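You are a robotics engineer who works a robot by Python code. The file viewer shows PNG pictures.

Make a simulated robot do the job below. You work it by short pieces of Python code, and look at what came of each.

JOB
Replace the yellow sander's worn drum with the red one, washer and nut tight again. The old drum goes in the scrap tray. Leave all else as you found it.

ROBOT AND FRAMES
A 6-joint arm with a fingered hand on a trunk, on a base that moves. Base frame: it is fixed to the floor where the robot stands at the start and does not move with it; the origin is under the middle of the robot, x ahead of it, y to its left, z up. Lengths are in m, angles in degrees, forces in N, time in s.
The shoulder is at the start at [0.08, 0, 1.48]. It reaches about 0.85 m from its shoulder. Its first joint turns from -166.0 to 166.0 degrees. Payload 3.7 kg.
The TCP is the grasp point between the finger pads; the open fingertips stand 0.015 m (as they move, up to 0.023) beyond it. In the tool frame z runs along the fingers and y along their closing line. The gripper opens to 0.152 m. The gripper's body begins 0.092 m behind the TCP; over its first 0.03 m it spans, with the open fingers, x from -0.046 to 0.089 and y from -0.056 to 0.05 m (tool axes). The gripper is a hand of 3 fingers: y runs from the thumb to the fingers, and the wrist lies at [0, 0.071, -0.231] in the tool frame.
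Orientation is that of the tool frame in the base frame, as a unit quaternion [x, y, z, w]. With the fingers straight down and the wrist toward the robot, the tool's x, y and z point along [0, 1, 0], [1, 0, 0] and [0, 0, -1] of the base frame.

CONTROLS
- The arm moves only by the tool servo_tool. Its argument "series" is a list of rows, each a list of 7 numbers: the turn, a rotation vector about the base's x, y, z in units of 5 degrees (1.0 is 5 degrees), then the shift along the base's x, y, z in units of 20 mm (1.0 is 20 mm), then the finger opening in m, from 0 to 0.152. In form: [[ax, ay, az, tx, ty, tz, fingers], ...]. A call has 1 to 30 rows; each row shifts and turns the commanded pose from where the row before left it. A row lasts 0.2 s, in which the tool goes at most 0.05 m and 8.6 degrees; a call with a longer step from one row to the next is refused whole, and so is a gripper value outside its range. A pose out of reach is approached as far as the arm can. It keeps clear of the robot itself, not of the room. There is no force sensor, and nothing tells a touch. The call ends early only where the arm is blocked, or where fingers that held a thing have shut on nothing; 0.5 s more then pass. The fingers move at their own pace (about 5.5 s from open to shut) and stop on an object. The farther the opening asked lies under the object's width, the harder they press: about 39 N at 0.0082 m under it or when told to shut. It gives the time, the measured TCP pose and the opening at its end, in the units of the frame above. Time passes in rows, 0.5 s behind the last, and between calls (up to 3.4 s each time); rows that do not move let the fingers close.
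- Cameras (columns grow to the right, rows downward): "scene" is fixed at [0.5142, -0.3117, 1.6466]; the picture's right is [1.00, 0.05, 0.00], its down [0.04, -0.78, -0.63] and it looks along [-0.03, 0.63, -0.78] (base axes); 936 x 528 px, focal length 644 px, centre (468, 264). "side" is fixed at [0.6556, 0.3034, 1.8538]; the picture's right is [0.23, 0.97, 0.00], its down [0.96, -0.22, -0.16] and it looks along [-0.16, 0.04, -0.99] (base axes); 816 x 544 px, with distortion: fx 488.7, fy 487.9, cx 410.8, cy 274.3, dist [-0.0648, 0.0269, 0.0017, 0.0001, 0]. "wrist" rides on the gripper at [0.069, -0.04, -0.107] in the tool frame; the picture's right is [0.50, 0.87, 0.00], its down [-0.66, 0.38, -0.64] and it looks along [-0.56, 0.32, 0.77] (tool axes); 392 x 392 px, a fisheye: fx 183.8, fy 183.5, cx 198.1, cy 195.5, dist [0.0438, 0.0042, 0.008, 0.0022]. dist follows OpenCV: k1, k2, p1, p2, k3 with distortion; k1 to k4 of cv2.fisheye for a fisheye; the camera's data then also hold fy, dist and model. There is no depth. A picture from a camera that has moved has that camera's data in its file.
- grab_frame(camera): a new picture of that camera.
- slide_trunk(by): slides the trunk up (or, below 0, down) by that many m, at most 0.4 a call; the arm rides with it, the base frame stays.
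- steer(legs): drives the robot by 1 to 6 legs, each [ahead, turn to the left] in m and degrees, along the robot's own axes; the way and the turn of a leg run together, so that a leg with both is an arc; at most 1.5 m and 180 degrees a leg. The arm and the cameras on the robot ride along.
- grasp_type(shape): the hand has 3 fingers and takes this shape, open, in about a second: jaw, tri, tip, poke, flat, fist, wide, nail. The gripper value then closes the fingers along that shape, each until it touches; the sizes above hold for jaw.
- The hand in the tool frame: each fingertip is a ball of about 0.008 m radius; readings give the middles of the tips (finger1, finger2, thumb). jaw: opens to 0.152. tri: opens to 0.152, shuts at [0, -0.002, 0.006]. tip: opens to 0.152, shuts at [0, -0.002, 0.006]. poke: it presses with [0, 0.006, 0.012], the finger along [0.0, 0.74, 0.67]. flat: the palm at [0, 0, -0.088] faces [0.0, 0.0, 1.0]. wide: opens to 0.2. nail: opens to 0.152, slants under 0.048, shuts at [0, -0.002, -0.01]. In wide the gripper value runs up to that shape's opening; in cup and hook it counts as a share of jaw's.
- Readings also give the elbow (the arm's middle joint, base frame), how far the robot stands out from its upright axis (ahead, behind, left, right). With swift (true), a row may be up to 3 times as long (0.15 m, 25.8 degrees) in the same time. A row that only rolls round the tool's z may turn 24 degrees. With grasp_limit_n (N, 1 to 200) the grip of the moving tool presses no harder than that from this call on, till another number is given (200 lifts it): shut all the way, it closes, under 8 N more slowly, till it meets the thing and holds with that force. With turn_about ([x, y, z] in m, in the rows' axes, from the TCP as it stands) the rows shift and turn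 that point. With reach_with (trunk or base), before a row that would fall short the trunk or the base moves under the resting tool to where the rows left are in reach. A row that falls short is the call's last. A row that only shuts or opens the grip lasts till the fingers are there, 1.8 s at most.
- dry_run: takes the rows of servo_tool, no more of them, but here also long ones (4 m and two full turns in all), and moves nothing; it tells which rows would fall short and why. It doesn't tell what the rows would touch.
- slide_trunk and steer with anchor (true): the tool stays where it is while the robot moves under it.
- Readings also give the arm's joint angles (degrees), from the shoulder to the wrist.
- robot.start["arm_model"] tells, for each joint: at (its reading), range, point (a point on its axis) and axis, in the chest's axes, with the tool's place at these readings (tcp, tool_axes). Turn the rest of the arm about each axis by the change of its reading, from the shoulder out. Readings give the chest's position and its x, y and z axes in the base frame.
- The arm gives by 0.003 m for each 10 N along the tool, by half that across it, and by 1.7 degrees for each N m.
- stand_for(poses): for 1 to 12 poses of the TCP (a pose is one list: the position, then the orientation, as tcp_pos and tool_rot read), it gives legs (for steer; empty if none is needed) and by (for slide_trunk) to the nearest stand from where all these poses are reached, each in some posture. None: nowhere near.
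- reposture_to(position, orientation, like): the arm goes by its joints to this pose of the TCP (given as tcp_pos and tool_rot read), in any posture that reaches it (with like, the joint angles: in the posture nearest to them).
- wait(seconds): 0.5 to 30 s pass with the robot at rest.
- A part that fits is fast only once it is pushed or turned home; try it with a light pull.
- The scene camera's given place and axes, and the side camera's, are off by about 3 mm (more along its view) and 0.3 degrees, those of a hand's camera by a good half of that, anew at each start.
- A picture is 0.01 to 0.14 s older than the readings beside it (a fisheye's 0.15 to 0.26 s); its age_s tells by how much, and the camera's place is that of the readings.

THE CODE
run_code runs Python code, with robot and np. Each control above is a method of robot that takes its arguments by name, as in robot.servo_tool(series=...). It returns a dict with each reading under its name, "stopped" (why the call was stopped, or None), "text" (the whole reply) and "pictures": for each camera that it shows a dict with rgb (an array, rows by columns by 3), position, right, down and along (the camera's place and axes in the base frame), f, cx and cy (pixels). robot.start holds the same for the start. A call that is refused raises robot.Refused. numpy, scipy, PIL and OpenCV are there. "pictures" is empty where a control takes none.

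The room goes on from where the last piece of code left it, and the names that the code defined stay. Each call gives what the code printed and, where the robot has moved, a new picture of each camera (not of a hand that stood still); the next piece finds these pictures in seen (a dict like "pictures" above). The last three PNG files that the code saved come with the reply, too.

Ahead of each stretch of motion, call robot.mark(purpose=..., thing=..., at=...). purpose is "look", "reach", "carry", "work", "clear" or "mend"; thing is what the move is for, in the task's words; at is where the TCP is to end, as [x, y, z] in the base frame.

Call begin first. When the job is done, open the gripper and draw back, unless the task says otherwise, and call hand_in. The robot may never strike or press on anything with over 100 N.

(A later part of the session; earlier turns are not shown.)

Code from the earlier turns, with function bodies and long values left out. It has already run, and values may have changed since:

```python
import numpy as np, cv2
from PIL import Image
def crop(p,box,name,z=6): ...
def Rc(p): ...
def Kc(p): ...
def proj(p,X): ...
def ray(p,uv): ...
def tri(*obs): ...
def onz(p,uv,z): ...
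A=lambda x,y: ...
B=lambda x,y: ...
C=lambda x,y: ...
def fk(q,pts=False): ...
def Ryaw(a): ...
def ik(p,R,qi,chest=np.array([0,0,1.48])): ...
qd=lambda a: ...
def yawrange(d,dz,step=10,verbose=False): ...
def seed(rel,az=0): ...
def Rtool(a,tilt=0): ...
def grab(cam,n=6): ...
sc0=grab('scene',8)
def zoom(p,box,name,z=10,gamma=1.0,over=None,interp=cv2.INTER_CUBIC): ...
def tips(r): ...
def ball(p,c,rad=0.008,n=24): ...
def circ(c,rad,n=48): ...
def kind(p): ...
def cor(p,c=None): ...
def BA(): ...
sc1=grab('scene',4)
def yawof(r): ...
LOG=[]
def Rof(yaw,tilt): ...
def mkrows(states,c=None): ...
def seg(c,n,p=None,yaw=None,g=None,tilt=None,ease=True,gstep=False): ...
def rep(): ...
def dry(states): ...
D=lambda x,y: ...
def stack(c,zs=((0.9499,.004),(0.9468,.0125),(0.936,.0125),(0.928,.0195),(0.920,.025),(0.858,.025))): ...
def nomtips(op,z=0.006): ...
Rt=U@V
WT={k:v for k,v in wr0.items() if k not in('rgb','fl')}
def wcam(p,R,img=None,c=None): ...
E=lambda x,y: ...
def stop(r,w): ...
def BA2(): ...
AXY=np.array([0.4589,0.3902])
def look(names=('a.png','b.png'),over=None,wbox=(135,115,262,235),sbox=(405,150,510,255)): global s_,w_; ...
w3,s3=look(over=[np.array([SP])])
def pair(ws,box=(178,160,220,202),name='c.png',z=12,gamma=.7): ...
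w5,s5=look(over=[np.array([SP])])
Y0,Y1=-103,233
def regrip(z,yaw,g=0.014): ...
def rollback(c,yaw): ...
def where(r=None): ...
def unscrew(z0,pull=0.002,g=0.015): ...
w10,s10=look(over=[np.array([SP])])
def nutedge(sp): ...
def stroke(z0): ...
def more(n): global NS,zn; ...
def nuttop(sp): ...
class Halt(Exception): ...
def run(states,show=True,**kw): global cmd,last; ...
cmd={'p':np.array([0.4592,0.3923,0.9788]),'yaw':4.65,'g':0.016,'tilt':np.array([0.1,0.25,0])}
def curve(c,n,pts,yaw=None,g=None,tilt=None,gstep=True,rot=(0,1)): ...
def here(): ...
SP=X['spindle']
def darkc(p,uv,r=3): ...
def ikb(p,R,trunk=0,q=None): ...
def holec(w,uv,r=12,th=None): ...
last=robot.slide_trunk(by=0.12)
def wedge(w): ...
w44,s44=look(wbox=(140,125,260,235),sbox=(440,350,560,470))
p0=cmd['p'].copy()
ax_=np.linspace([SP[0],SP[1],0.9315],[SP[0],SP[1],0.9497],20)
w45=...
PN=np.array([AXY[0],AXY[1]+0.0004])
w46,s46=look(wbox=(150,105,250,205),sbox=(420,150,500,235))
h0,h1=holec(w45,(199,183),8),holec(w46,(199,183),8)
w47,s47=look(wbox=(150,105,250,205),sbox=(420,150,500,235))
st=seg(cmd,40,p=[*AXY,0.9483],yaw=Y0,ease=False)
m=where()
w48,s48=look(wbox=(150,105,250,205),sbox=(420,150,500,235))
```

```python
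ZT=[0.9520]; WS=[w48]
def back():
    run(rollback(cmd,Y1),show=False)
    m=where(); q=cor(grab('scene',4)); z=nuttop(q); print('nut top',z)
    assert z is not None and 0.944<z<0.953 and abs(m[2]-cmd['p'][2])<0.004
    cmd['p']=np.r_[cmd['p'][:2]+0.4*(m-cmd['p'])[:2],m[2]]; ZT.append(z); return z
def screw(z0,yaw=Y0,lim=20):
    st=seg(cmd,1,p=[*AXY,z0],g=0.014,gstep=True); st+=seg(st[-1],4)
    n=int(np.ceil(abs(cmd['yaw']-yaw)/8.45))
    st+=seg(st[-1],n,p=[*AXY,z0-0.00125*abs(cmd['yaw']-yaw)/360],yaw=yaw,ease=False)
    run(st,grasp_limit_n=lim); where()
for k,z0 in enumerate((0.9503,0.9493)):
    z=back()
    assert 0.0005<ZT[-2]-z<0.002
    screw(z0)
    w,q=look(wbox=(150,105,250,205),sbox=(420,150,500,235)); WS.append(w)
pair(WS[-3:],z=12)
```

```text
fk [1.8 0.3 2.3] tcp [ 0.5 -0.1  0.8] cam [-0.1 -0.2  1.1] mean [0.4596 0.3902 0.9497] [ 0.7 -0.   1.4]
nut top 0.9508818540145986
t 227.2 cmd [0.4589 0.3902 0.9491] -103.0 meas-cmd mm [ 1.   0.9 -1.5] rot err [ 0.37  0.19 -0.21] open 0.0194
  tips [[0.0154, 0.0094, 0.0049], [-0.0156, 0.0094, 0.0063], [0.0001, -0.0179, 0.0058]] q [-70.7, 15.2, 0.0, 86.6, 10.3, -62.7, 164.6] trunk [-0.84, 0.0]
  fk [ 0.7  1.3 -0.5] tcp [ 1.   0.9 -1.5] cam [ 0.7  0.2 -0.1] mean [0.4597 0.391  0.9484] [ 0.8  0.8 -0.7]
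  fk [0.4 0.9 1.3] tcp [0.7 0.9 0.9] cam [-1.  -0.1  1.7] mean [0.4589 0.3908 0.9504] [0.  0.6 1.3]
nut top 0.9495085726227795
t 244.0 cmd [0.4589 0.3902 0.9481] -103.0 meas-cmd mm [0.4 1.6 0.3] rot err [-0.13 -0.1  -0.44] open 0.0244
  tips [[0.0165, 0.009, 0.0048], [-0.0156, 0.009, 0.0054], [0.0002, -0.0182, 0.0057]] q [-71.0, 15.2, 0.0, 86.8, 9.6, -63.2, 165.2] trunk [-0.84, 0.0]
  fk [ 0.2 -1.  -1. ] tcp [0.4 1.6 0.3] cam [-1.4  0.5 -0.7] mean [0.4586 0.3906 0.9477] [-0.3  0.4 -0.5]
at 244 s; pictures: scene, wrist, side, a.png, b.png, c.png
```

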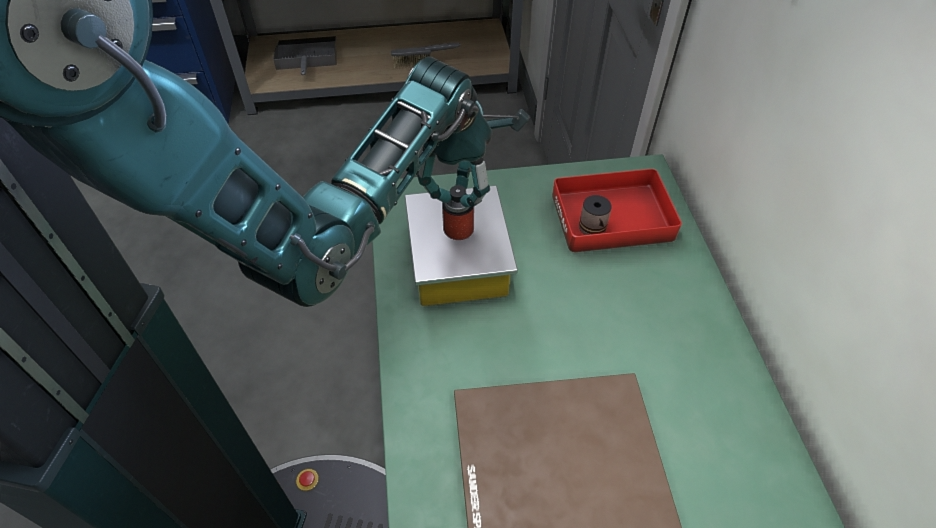

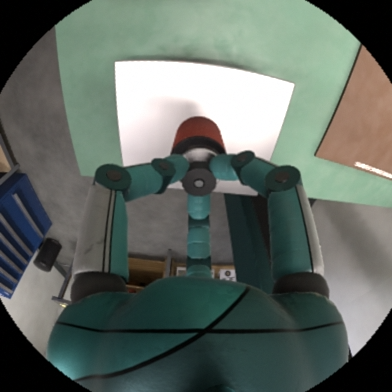

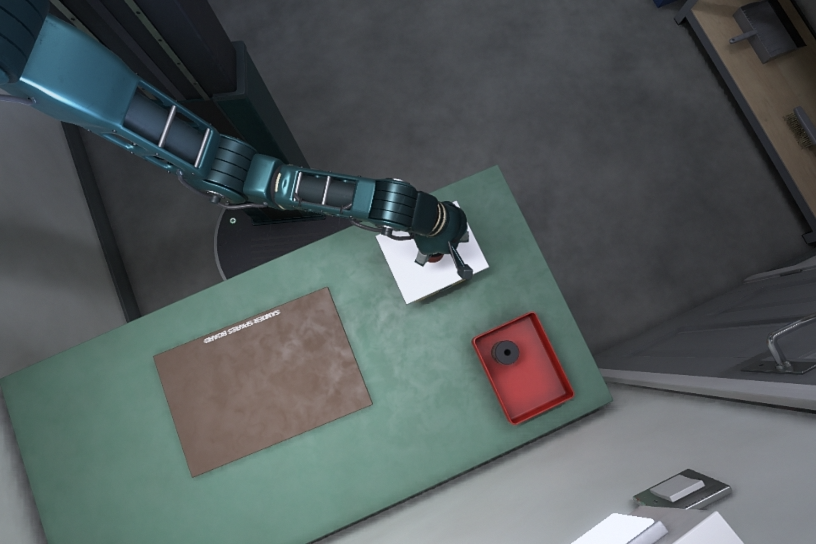

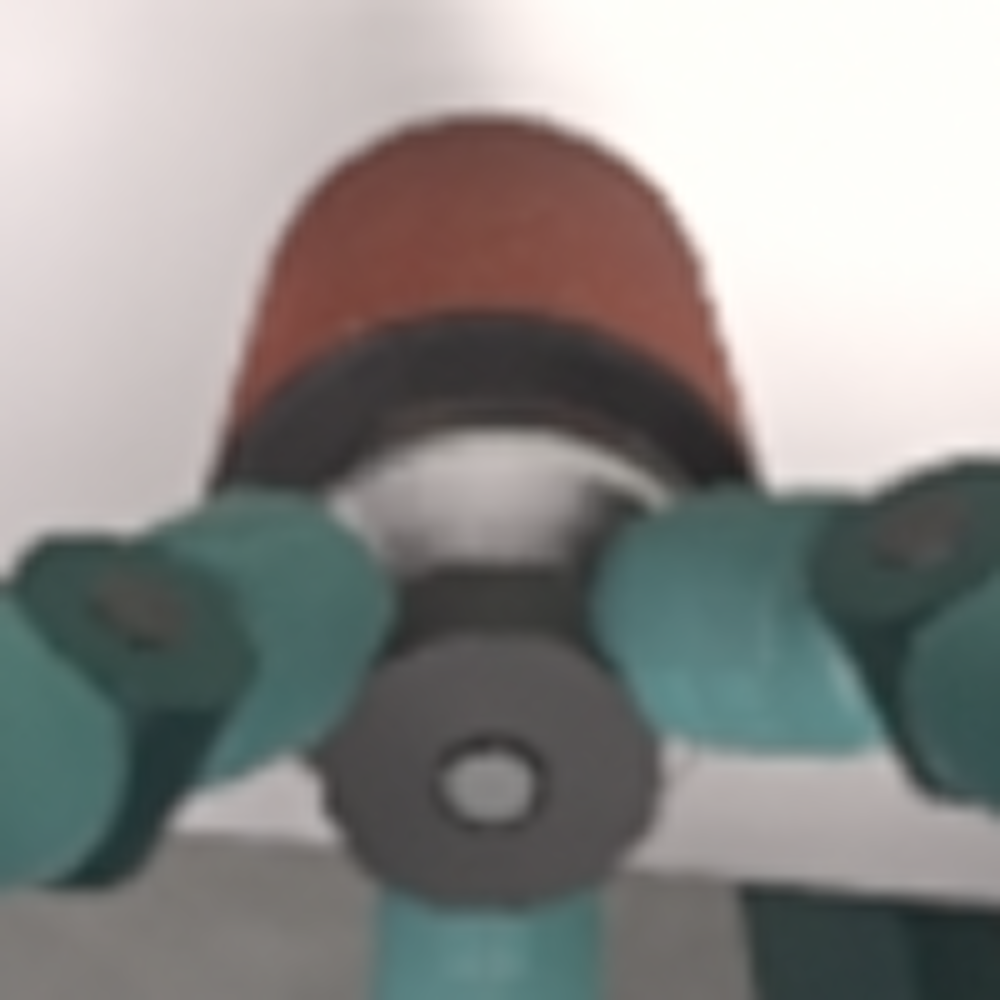

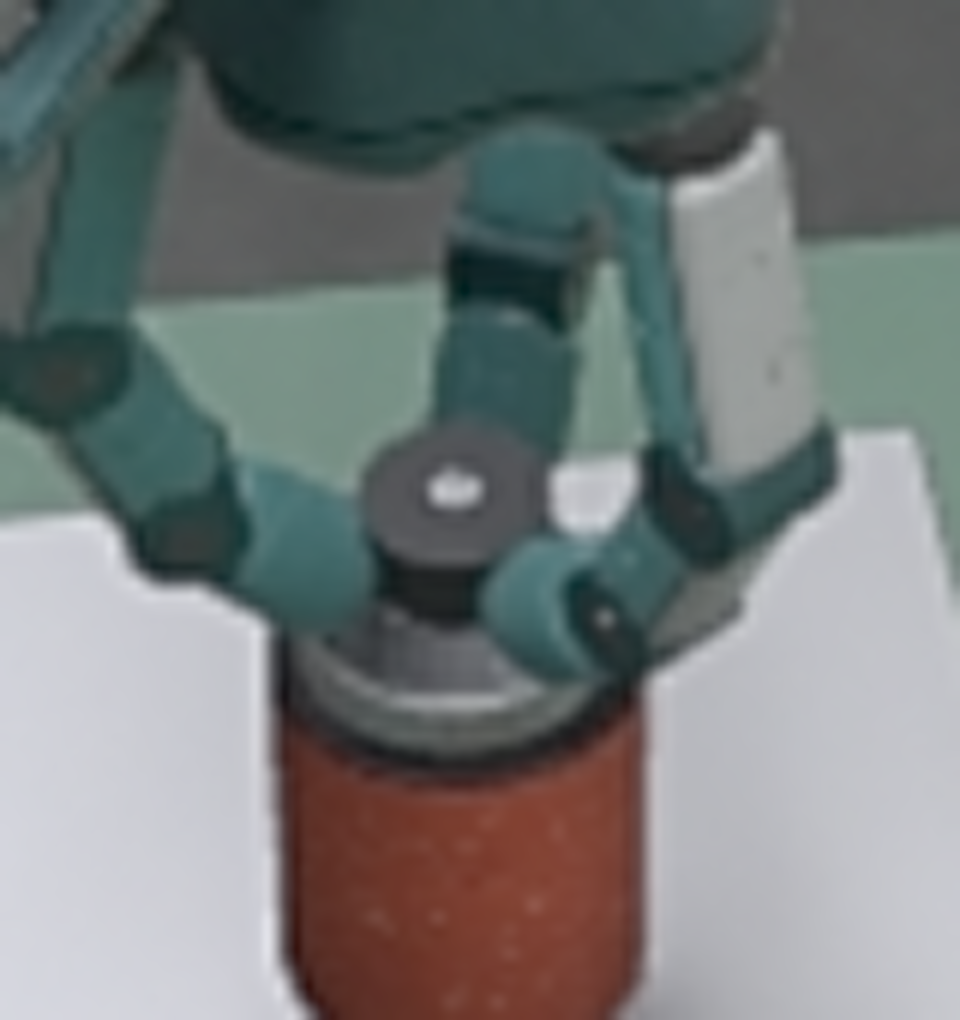

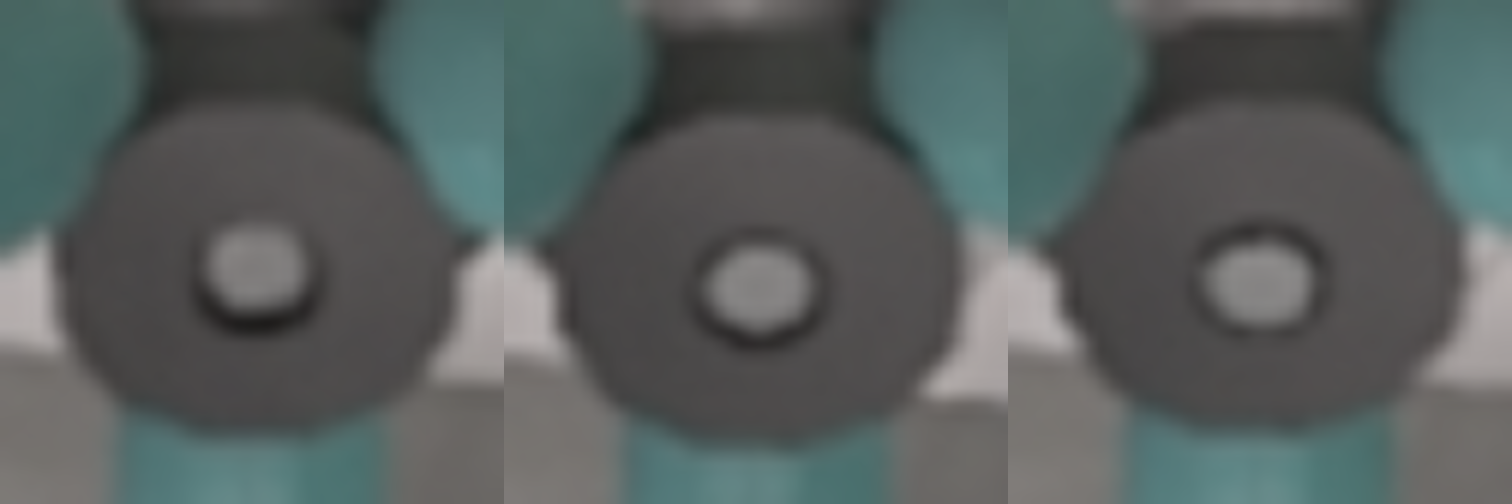

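```python
z=back()
assert 0.0005<ZT[-2]-z<0.002
screw(0.9485)
w,q=look(wbox=(150,105,250,205),sbox=(420,150,500,235)); WS.append(w)
z=back()
w49,s49=look(wbox=(150,105,250,205),sbox=(420,150,500,235))
pair([w3,w,w49],z=12)
Image.fromarray(np.hstack([zoom(q_,(438,180,478,222),None,16,.7) for q_ in(sc0,s49)])).save('b.png')
for q_ in (sc0,sc1,s5,s49): print(q_['fl'][182:205,455:459,1].mean(1).round())
```

```text
fk [-0.1 -1.6  1.8] tcp [-0.5  0.   1.1] cam [-0.6 -1.4  1. ] mean [0.4585 0.3892 0.9494] [-0.4 -1.   1.3]
nut top 0.9483834745586709
t 261.5 cmd [0.4589 0.3902 0.9473] -103.0 meas-cmd mm [-0.1  0.6 -1.2] rot err [-0.1   0.13 -0.33] open 0.0247
  tips [[0.0163, 0.0092, 0.0041], [-0.0149, 0.0089, 0.0044], [-0.0003, -0.0183, 0.005]] q [-70.9, 15.3, 0.0, 86.4, 9.8, -62.8, 164.9] trunk [-0.84, 0.0]
  fk [1.6 0.8 0.2] tcp [-0.1  0.6 -1.2] cam [-1.8  1.2  0.4] mean [0.4588 0.391  0.9471] [-0.1  0.8 -0.2]
  fk [ 0.2  0.1 -0. ] tcp [0.1 0.9 0.2] cam [-0.2  1.2  0.9] mean [0.4589 0.3909 0.9477] [0.  0.7 0.4]
nut top 0.9471022474226805
[120. 121. 122. 123.  81.  70.  74. 107. 159. 153.  76.  89.  78.  77.  80.  73.  34.  28.  30.  24.  48. 124. 135.]
[101. 102. 103. 104.  59.  47.  50.  80. 128. 122.  59.  70.  52.  51.  53.  49.  26.  24.  25.  20.  38.  97. 105.]
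[115. 115. 116.  91.  57.  53.  55.  87. 138. 134.  62.  50.  56.  56.  57.  38.  45.  52.  58.  59.  61.  64.  64.]
[113. 114. 116. 112.  62.  53.  56.  89. 138. 133.  62.  49.  57.  57.  59.  43.  19.  17.  17.  14.  44. 109. 113.]
at 268 s; pictures: scene, wrist, side, a.png, c.png, b.png
```

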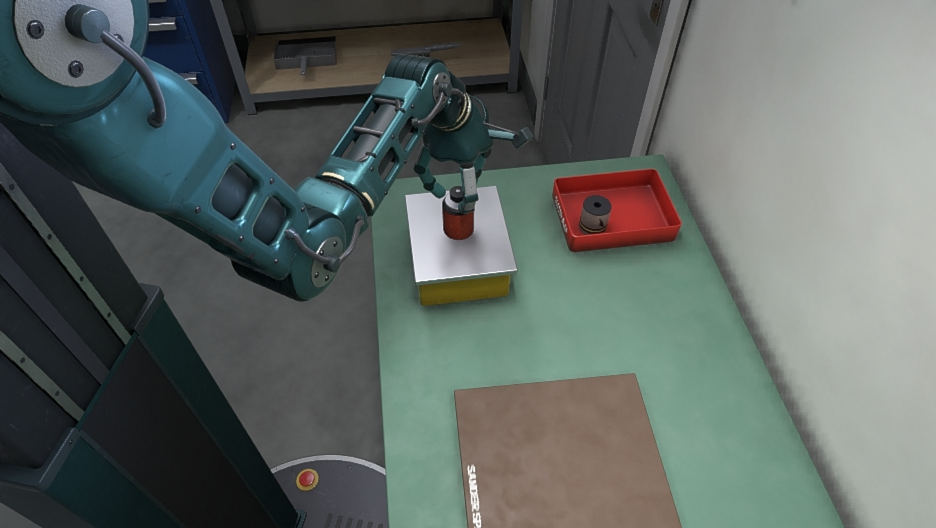

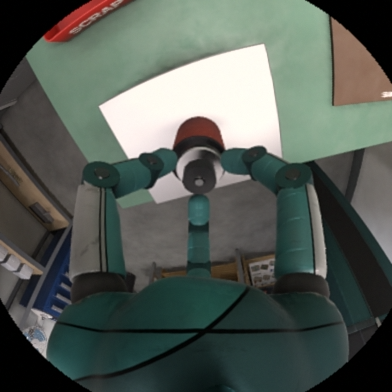

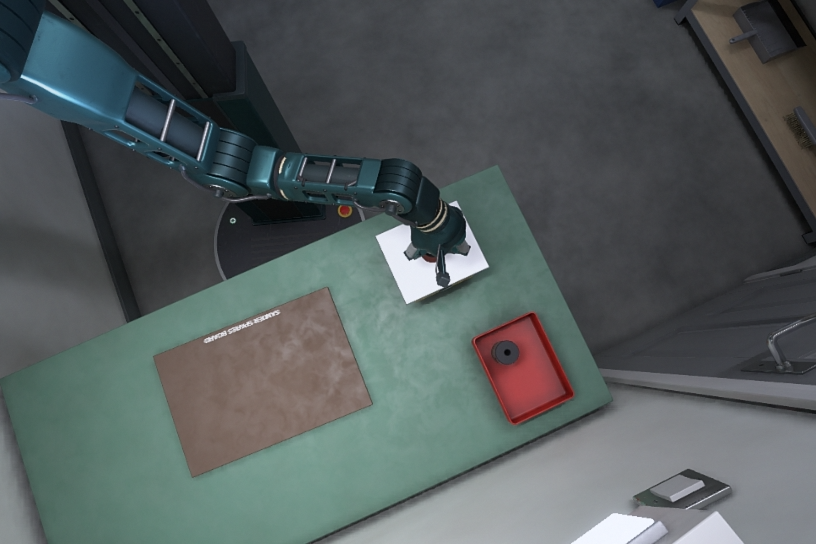

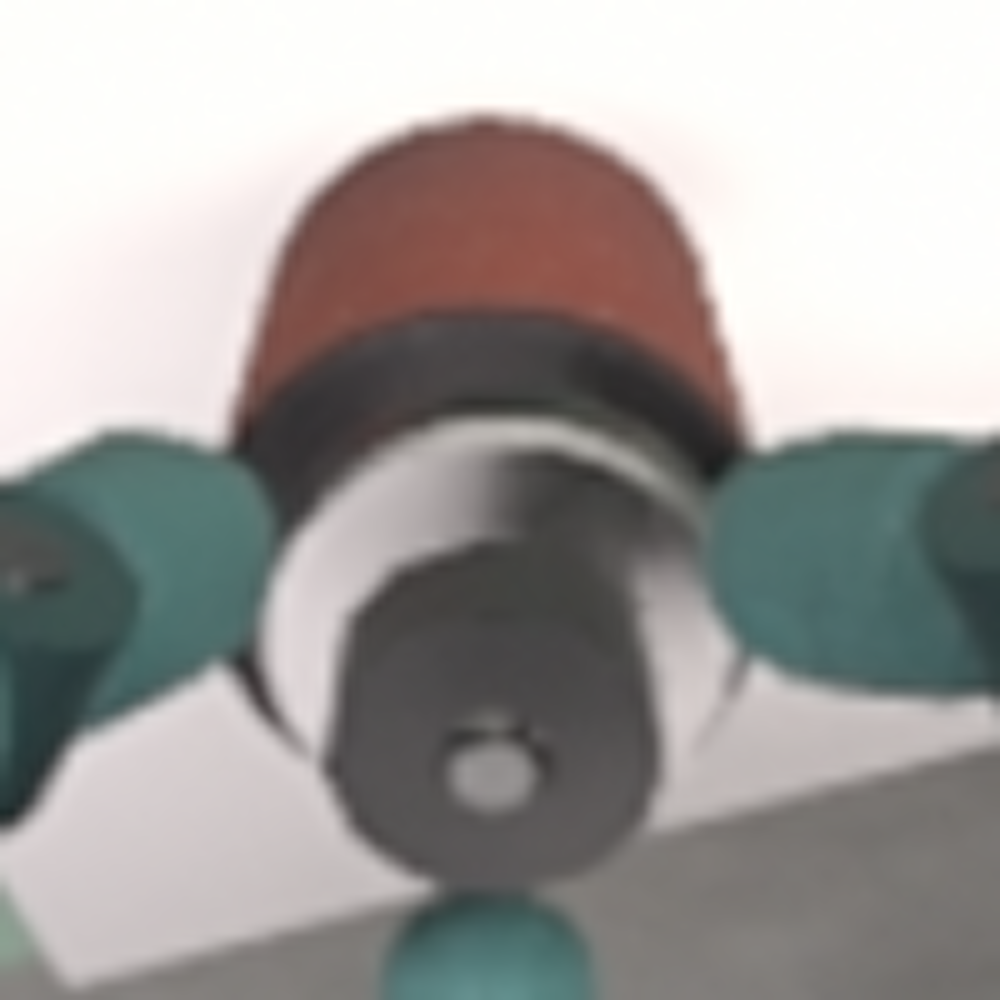

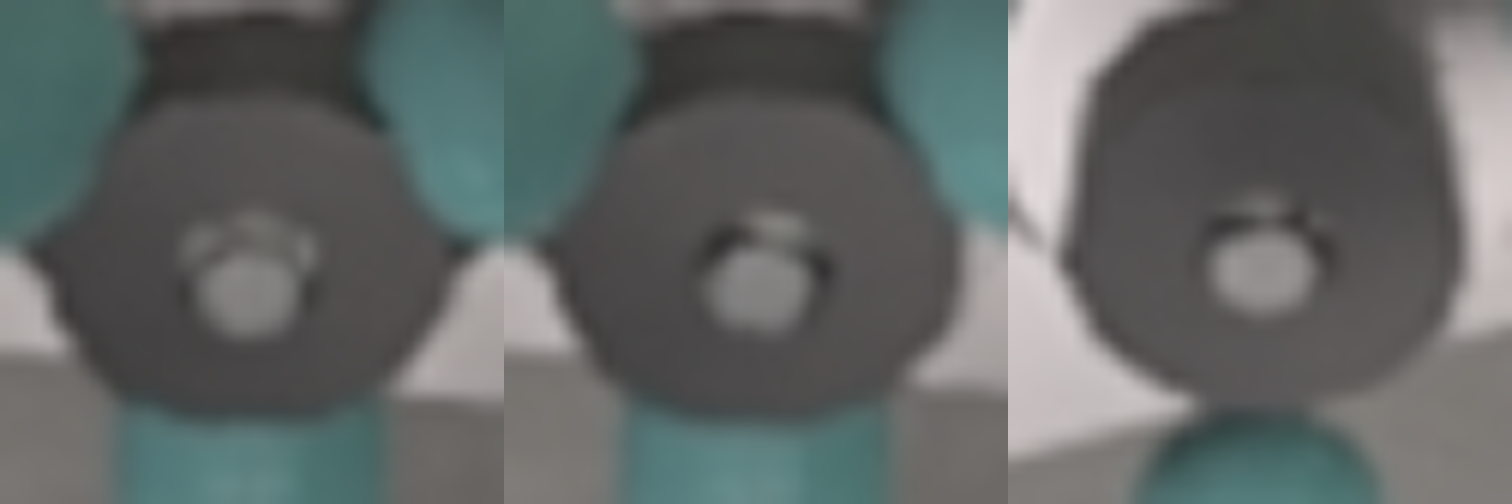

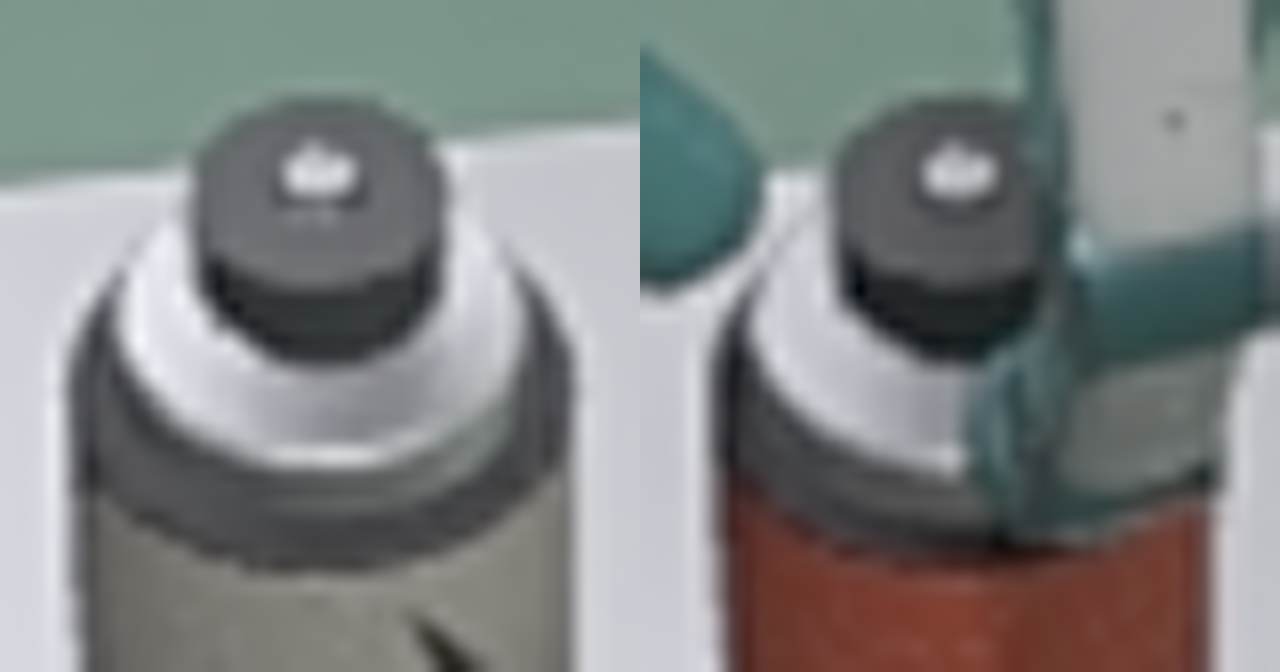

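```python
from scipy.ndimage import map_coordinates
def twist():
    t=np.array(last['fingertips']); a=np.degrees(np.arctan2(t[:,1],t[:,0]))-[30,150,-90]
    w=robot.grab_frame(camera='wrist')['pictures']['wrist']; R=Rc(w).T@Rt
    return a.round(1),round(a.mean(),1),round((np.degrees(np.arctan2(R[1,1],R[0,1]))-cmd['yaw']+180)%360-180,2)
def plate(q):
    out=[]
    for x in (480,505):
        g=q['fl'][264:282,x:x+4,0].mean(1); out.append(round(float(264+np.clip((g-70)/(g[:3].mean()-70),0,1).sum()),2))
    return out
print(plate(sc0),plate(s49))
st=seg(cmd,1,p=[*AXY,0.9472],g=0.014,gstep=True); st+=seg(st[-1],5)
run(st,grasp_limit_n=36); print(twist())
FW=[grab('wrist',6)]
try: run(seg(cmd,12,p=[*AXY,0.9469],yaw=Y1-100,ease=False))
except Halt as e: print(e)
print(twist()); w,q=look(wbox=(150,105,250,205),sbox=(390,150,540,320)); FW.append(w); print(plate(q))
pair(FW,box=(160,145,238,215),z=9)
```

```text
[275.04, 272.96] [275.34, 273.71]
t 270.5 cmd [0.4589 0.3902 0.9472] 233.0 meas-cmd mm [ 0.   0.7 -0.3] rot err [ 0.07  0.22 -0.56] open 0.0242
  tips [[0.0154, 0.0087, 0.0044], [-0.0145, 0.0092, 0.0049], [0.0004, -0.0174, 0.0032]] q [-75.2, 15.4, 0.0, 86.1, -10.6, -62.8, -163.5] trunk [-0.84, 0.0]
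(array([-0.5, -2.4,  1.3]), np.float64(-0.5), np.float64(-0.63))
t 273.3 cmd [0.4589 0.3902 0.9469] 133.0 meas-cmd mm [ 0.   0.4 -0.3] rot err [-0.09 -0.4  -0.69] open 0.0245
  tips [[0.0154, 0.0087, 0.0044], [-0.0145, 0.0092, 0.0049], [0.0004, -0.0174, 0.0032]] q [-80.8, 35.5, 0.0, 52.4, -35.7, -107.3, -64.3] trunk [-0.84, 0.0]
(array([-0.5, -2.4,  1.3]), np.float64(-0.5), np.float64(-0.68))
[275.5, 273.48]
at 273 s; pictures: scene, wrist, side, a.png, b.png, c.png
```

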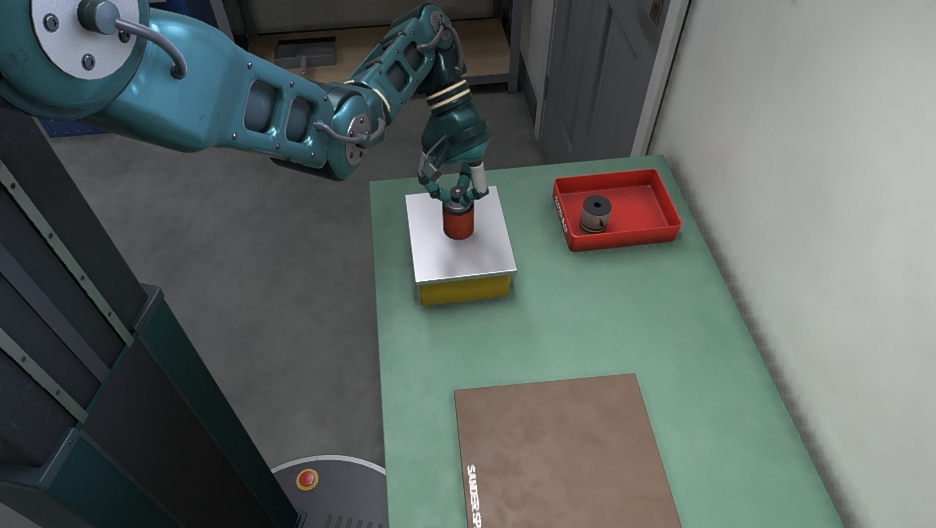

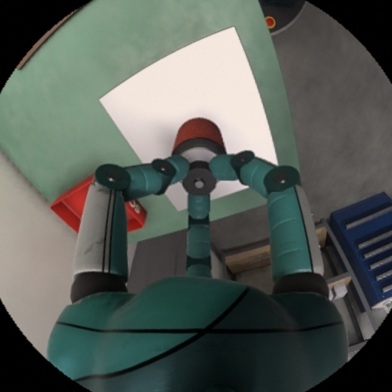

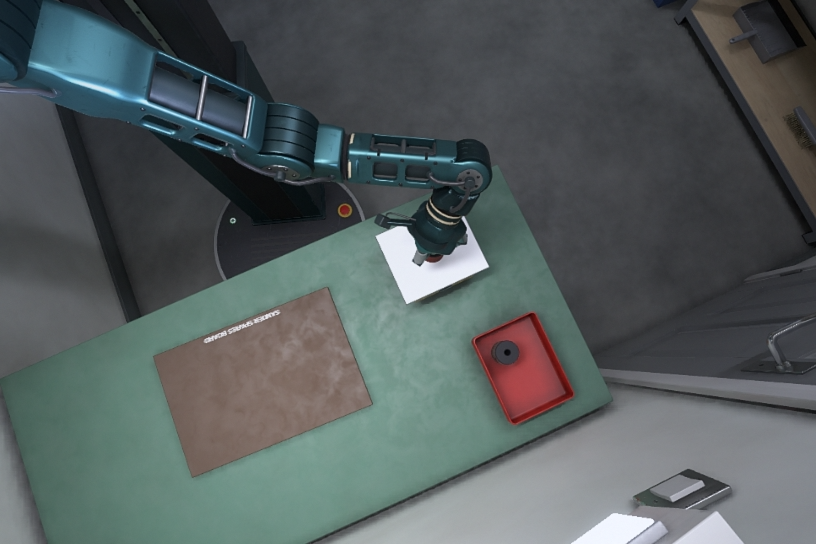

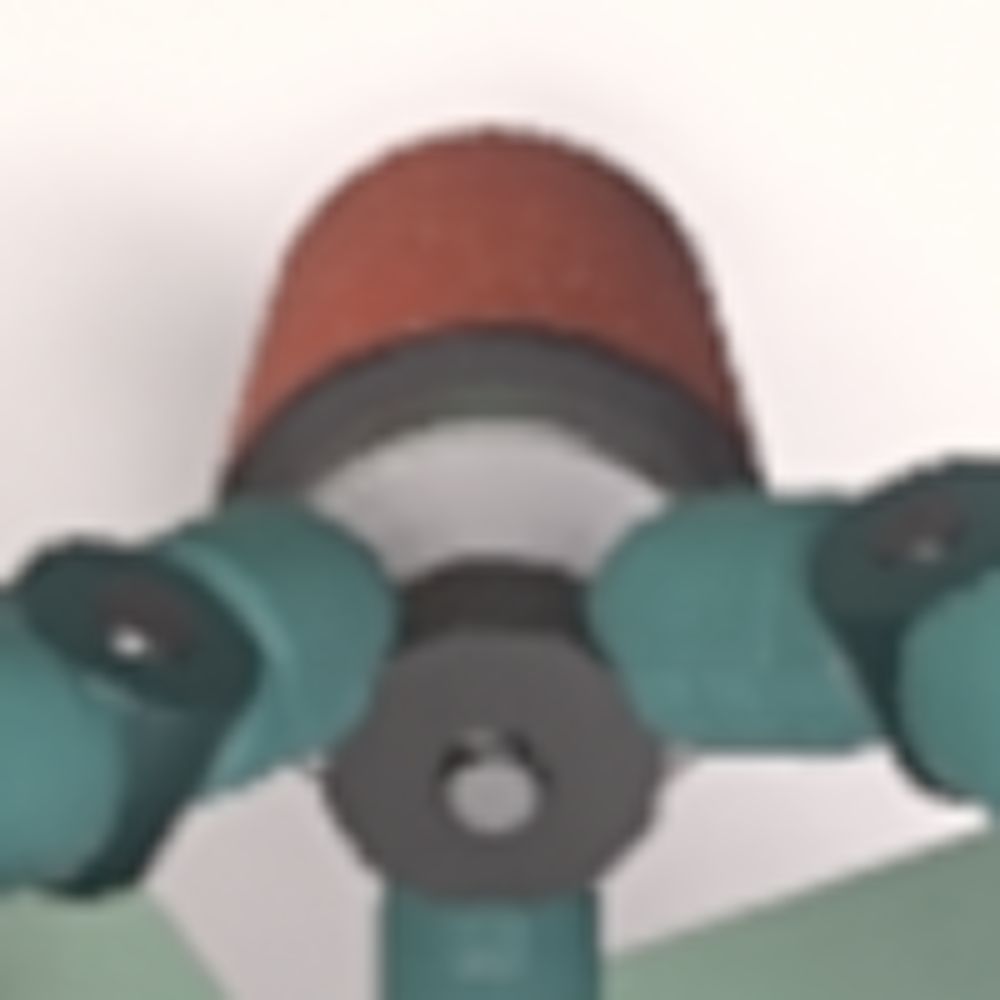

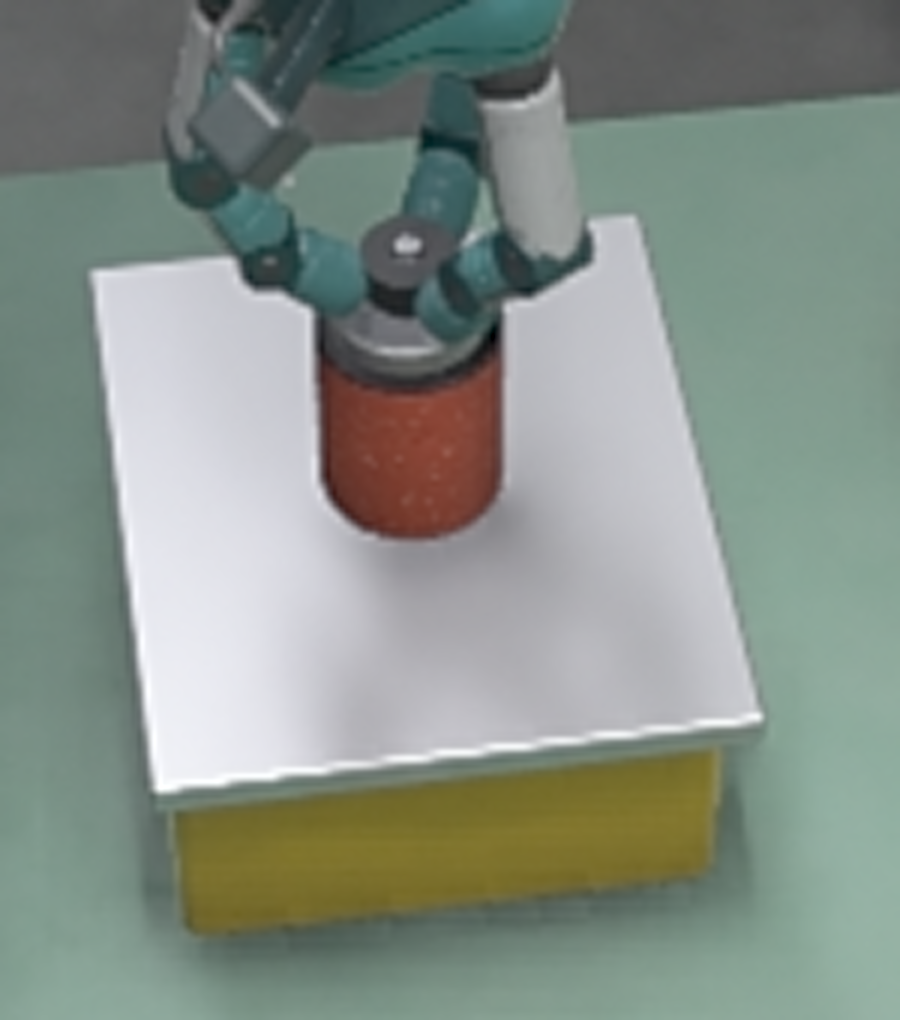

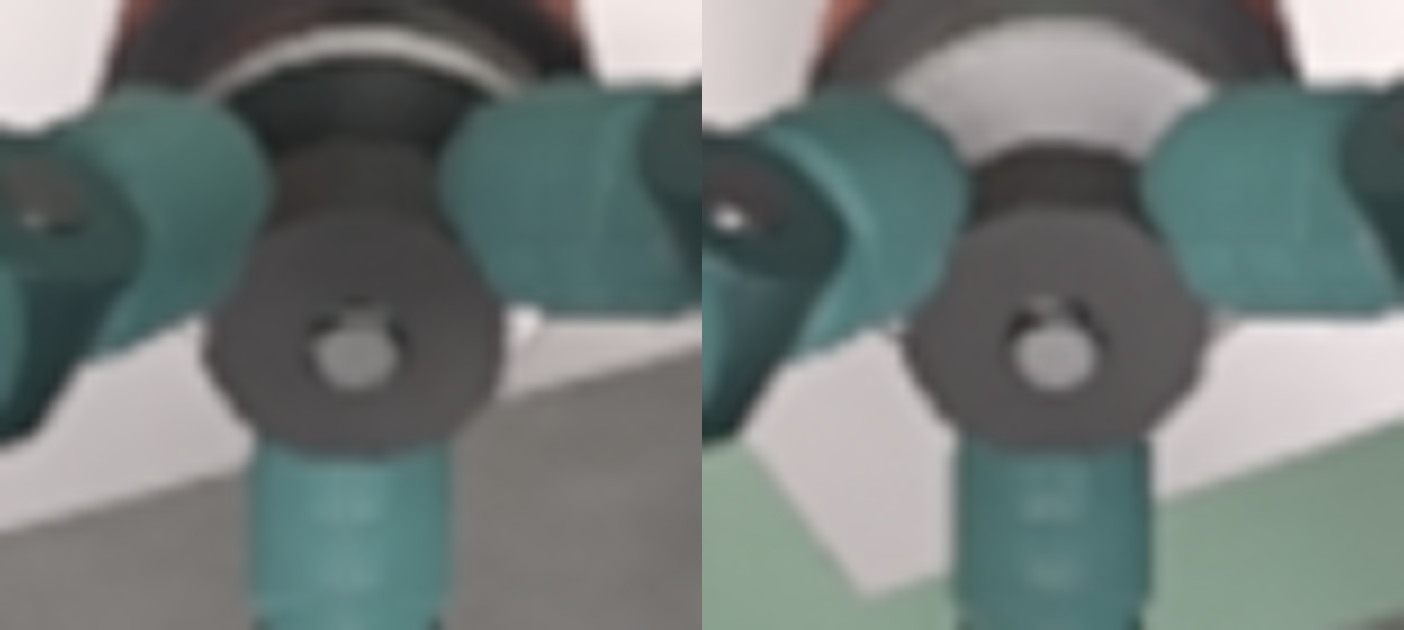

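```python
for k in range(4):
    try: run(seg(cmd,5,p=cmd['p']-[0,0,0.0001],yaw=cmd['yaw']-40,ease=False))
    except Halt as e: print(e); break
    tw=twist(); print(tw); w,q=look(wbox=(150,105,250,205),sbox=(390,150,540,320)); FW.append(w); pl=plate(q); print(pl)
    if abs(tw[1]+0.5)>2.5 or tw[2]>-0.1 or abs(pl[1]-273.4)>1.5: break
pair(FW[-3:],box=(160,145,238,215),z=7)
```

```text
t 274.7 cmd [0.4589 0.3902 0.9468] 93.0 meas-cmd mm [-0.3  0.2 -0.1] rot err [-0.11 -0.23 -0.14] open 0.0245
  tips [[0.0154, 0.0087, 0.0044], [-0.0145, 0.0092, 0.0049], [0.0004, -0.0174, 0.0032]] q [-76.7, 46.4, 0.0, 30.8, -16.7, -113.7, -25.6] trunk [-0.84, 0.0]
(array([-0.5, -2.4,  1.3]), np.float64(-0.5), np.float64(-0.16))
[275.35, 273.6]
t 276.2 cmd [0.4589 0.3902 0.9467] 53.0 meas-cmd mm [-0.5  0.3 -0.1] rot err [ 0.07 -0.15 -0.34] open 0.0245
  tips [[0.0154, 0.0087, 0.0044], [-0.0145, 0.0092, 0.0049], [0.0004, -0.0174, 0.0032]] q [-71.5, 49.4, 0.0, 24.8, 7.4, -113.2, 11.4] trunk [-0.84, 0.0]
(array([-0.5, -2.4,  1.3]), np.float64(-0.5), np.float64(-0.24))
[275.56, 273.33]
t 277.6 cmd [0.4589 0.3902 0.9466] 13.0 meas-cmd mm [-0.6  0.2  1.3] rot err [-0.02  0.16  0.4 ] open 0.0245
  tips [[0.0154, 0.0087, 0.0044], [-0.0145, 0.0092, 0.0049], [0.0004, -0.0174, 0.0032]] q [-66.7, 40.0, 0.0, 44.1, 29.5, -111.8, 49.5] trunk [-0.84, 0.0]
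(array([-0.5, -2.4,  1.3]), np.float64(-0.5), np.float64(0.7))
[275.57, 273.42]
at 278 s; pictures: scene, wrist, side, a.png, b.png, c.png
```

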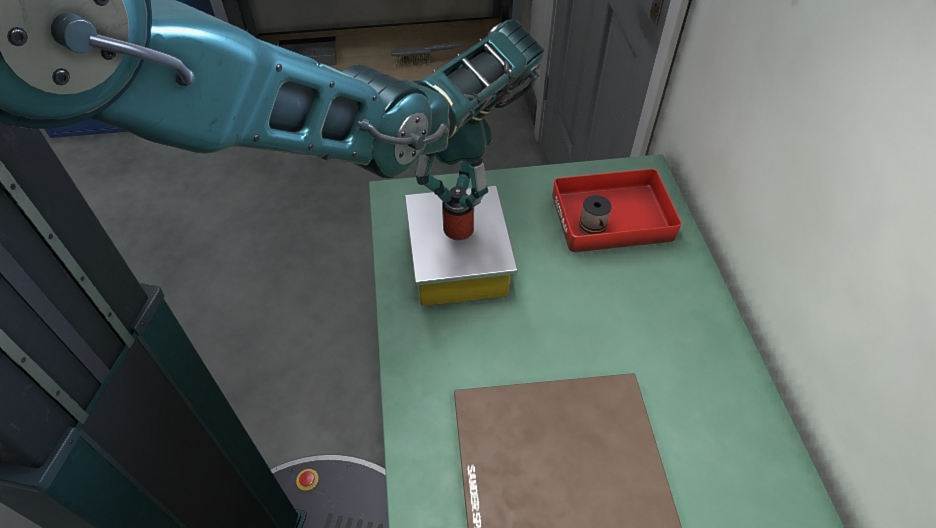

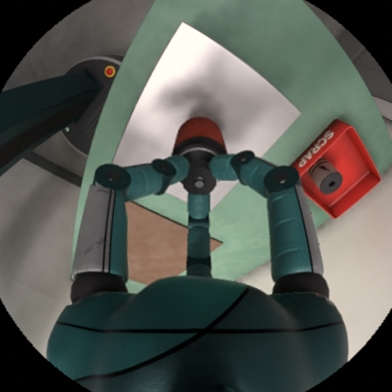

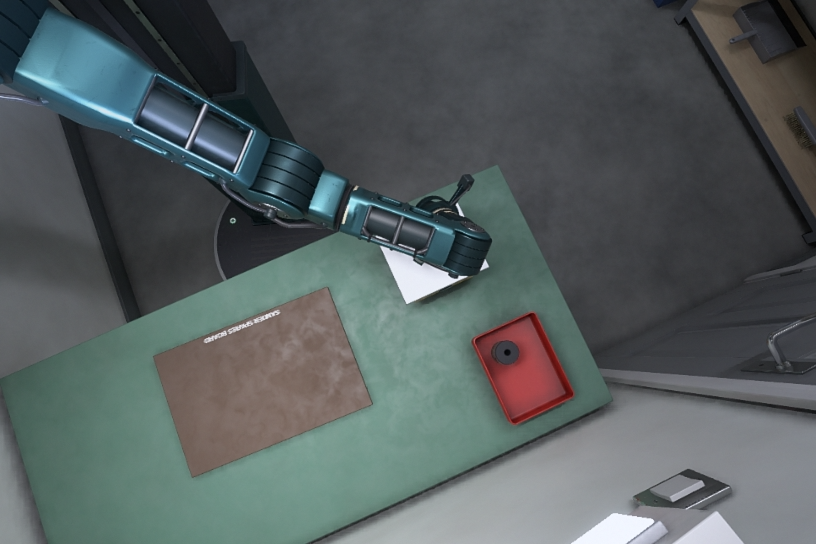

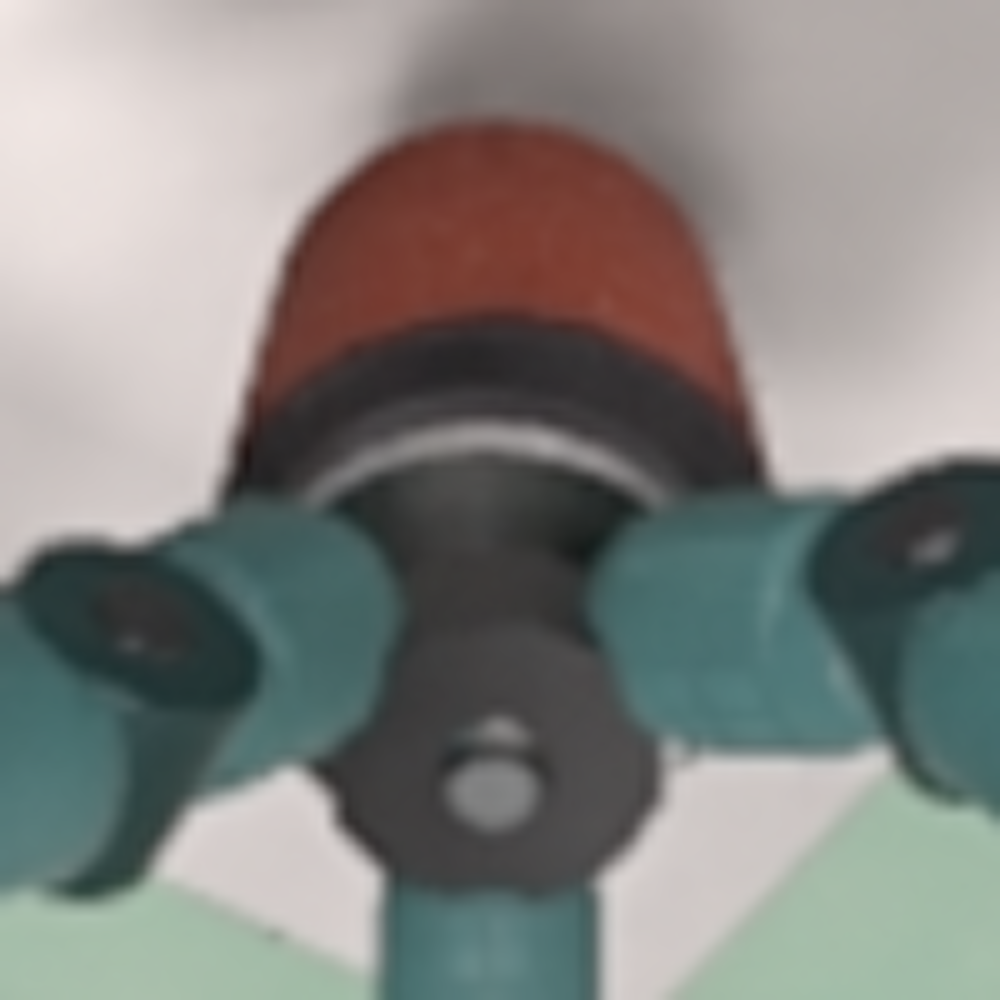

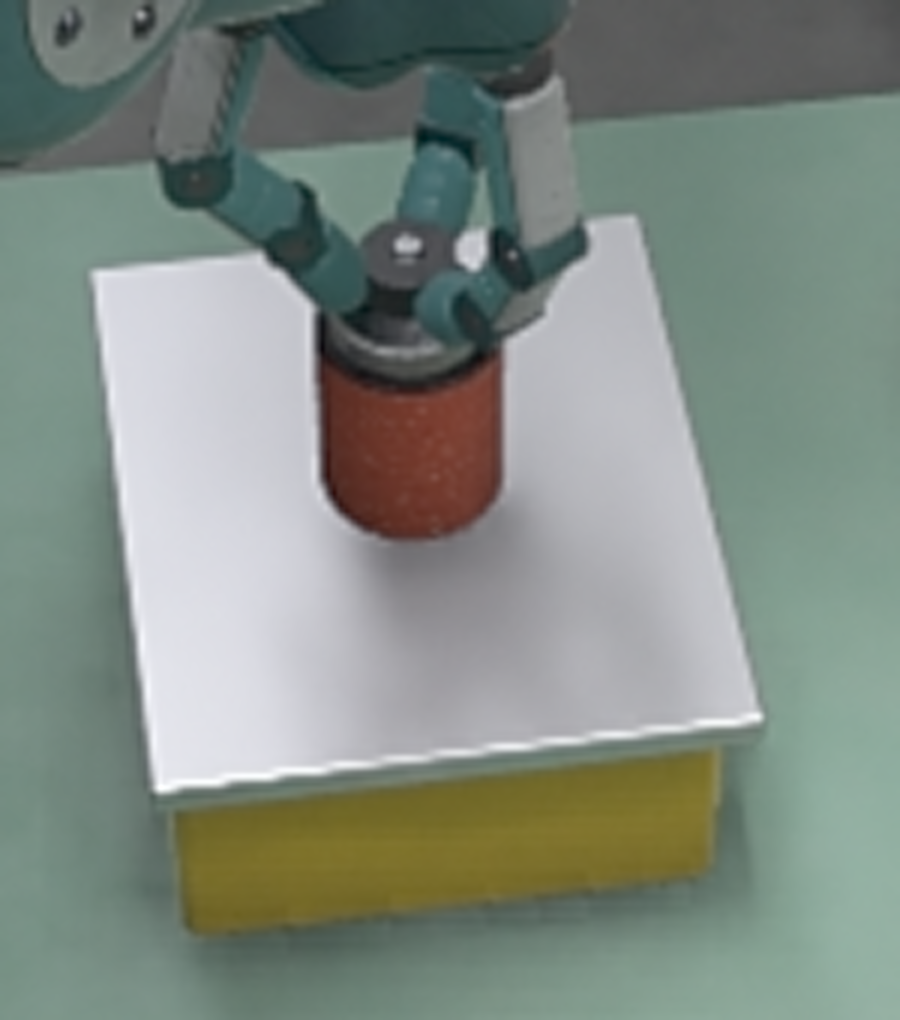

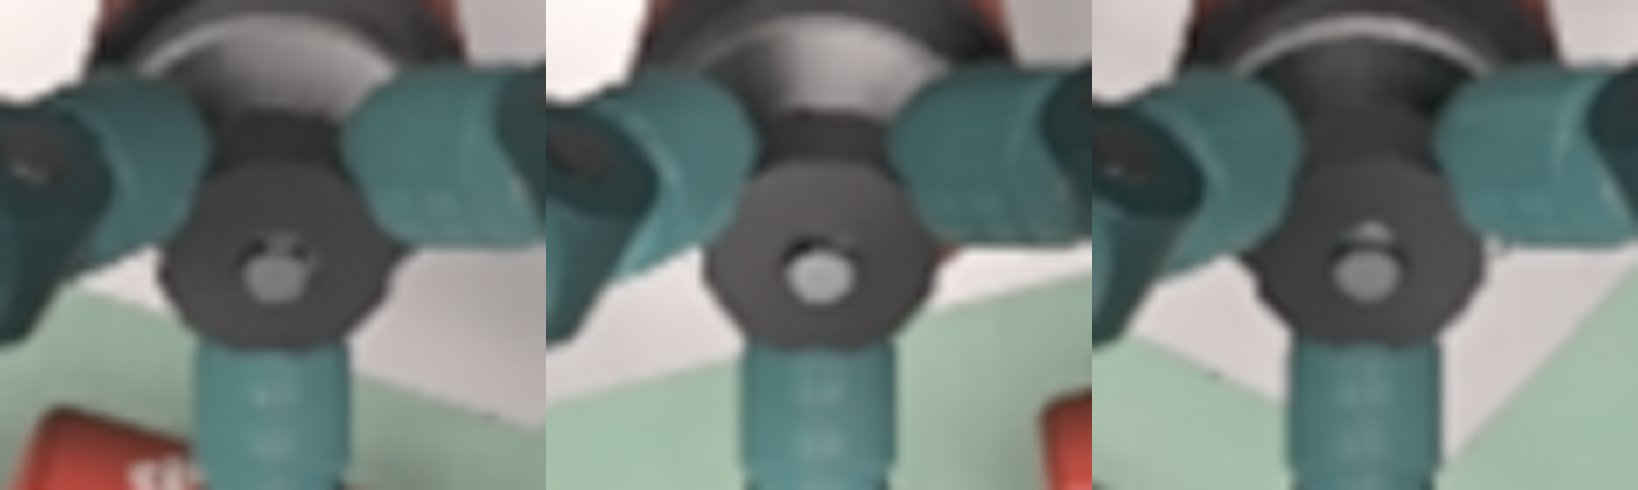

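```python
s50=cor(grab('scene',8))
for q_ in (sc0,sc1,s3,s49,s50): print(q_['fl'][182:205,455:459,0].mean(1).round())
Image.fromarray(np.hstack([zoom(q_,(438,180,478,242),None,12,.7) for q_ in(s3,s49,s50)])).save('a.png')
def topview(w,z=0.0):
    c=cor(WT); g=np.linspace(-.016,.016,320); xx,yy=np.meshgrid(g,g)
    Pt=xx[...,None]*np.array([.5,.866,0])+yy[...,None]*np.array([-.866,.5,0])+[0,0,z]
    uv=proj(c,Pt.reshape(-1,3)).reshape(320,320,2)-0.5
    im=cv2.remap(w['fl'].astype(np.float32),uv[...,0].astype(np.float32),uv[...,1].astype(np.float32),cv2.INTER_CUBIC)
    return (np.clip(im/255,0,1)**.6*255).astype(np.uint8)
Image.fromarray(np.hstack([topview(w) for w in FW])).save('b.png')
for c,r in LOG:
    if c['g']<0.02 and c['g']>0 and abs(c['p'][0]-AXY[0])<0.002: print(round(c['yaw']),round((yawof(r)-c['yaw']+180)%360-180,2),r['joint angles'][-1],end=' | ')
```

```text
[ 91.  91.  94. 100.  67.  65.  72. 106. 158. 152.  75.  88.  76.  76.  79.  71.  32.  26.  27.  22.  47. 123. 134.]
[ 76.  76.  79.  84.  47.  42.  48.  80. 127. 121.  58.  69.  51.  50.  53.  47.  24.  21.  22.  17.  36.  96. 104.]
[ 32.  29.  27.  33.  44.  48.  51.  81. 128. 122.  57.  74.  54.  52.  55.  49.  19.  13.  14.  12.  18.  53.  61.]
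[ 85.  86.  89.  91.  51.  49.  55.  88. 137. 132.  61.  48.  56.  56.  58.  41.  17.  15.  14.  11.  42. 106. 108.]
[ 60.  54.  51.  52.  48.  45.  49.  80. 128. 122.  57.  70.  50.  47.  49.  48.  17.  11.  13.  12.  13.  33.  46.]
-101 0.45 161.4 | -26 0.17 86.1 | 230 -0.13 -160.1 | 230 0.12 -160.6 | -103 0.14 164.3 | 149 0.18 -80.1 | 233 -0.2 -164.0 | 115 0.03 -48.6 | 233 0.17 -164.5 | 115 0.14 -48.7 | 233 0.27 -164.8 | 115 -111.84 63.6 | 233 131.62 62.4 | 115 -0.22 -48.6 | 233 0.17 -164.6 | 233 -0.09 -165.8 | 233 -0.34 -164.9 | 233 -0.34 -164.3 | 233 -0.34 -163.9 | -19 -0.63 80.7 | -103 -0.21 164.8 | 23 -0.16 40.5 | -103 -0.21 164.6 | 23 -0.41 40.7 | -103 -0.44 165.2 | 23 -0.41 40.3 | -103 -0.33 164.9 | 233 -0.56 -163.5 | 133 -0.7 -64.3 | 93 -0.14 -25.6 | 53 -0.34 11.4 | 13 0.4 49.5 |
at 278 s; pictures: a.png, b.png
```

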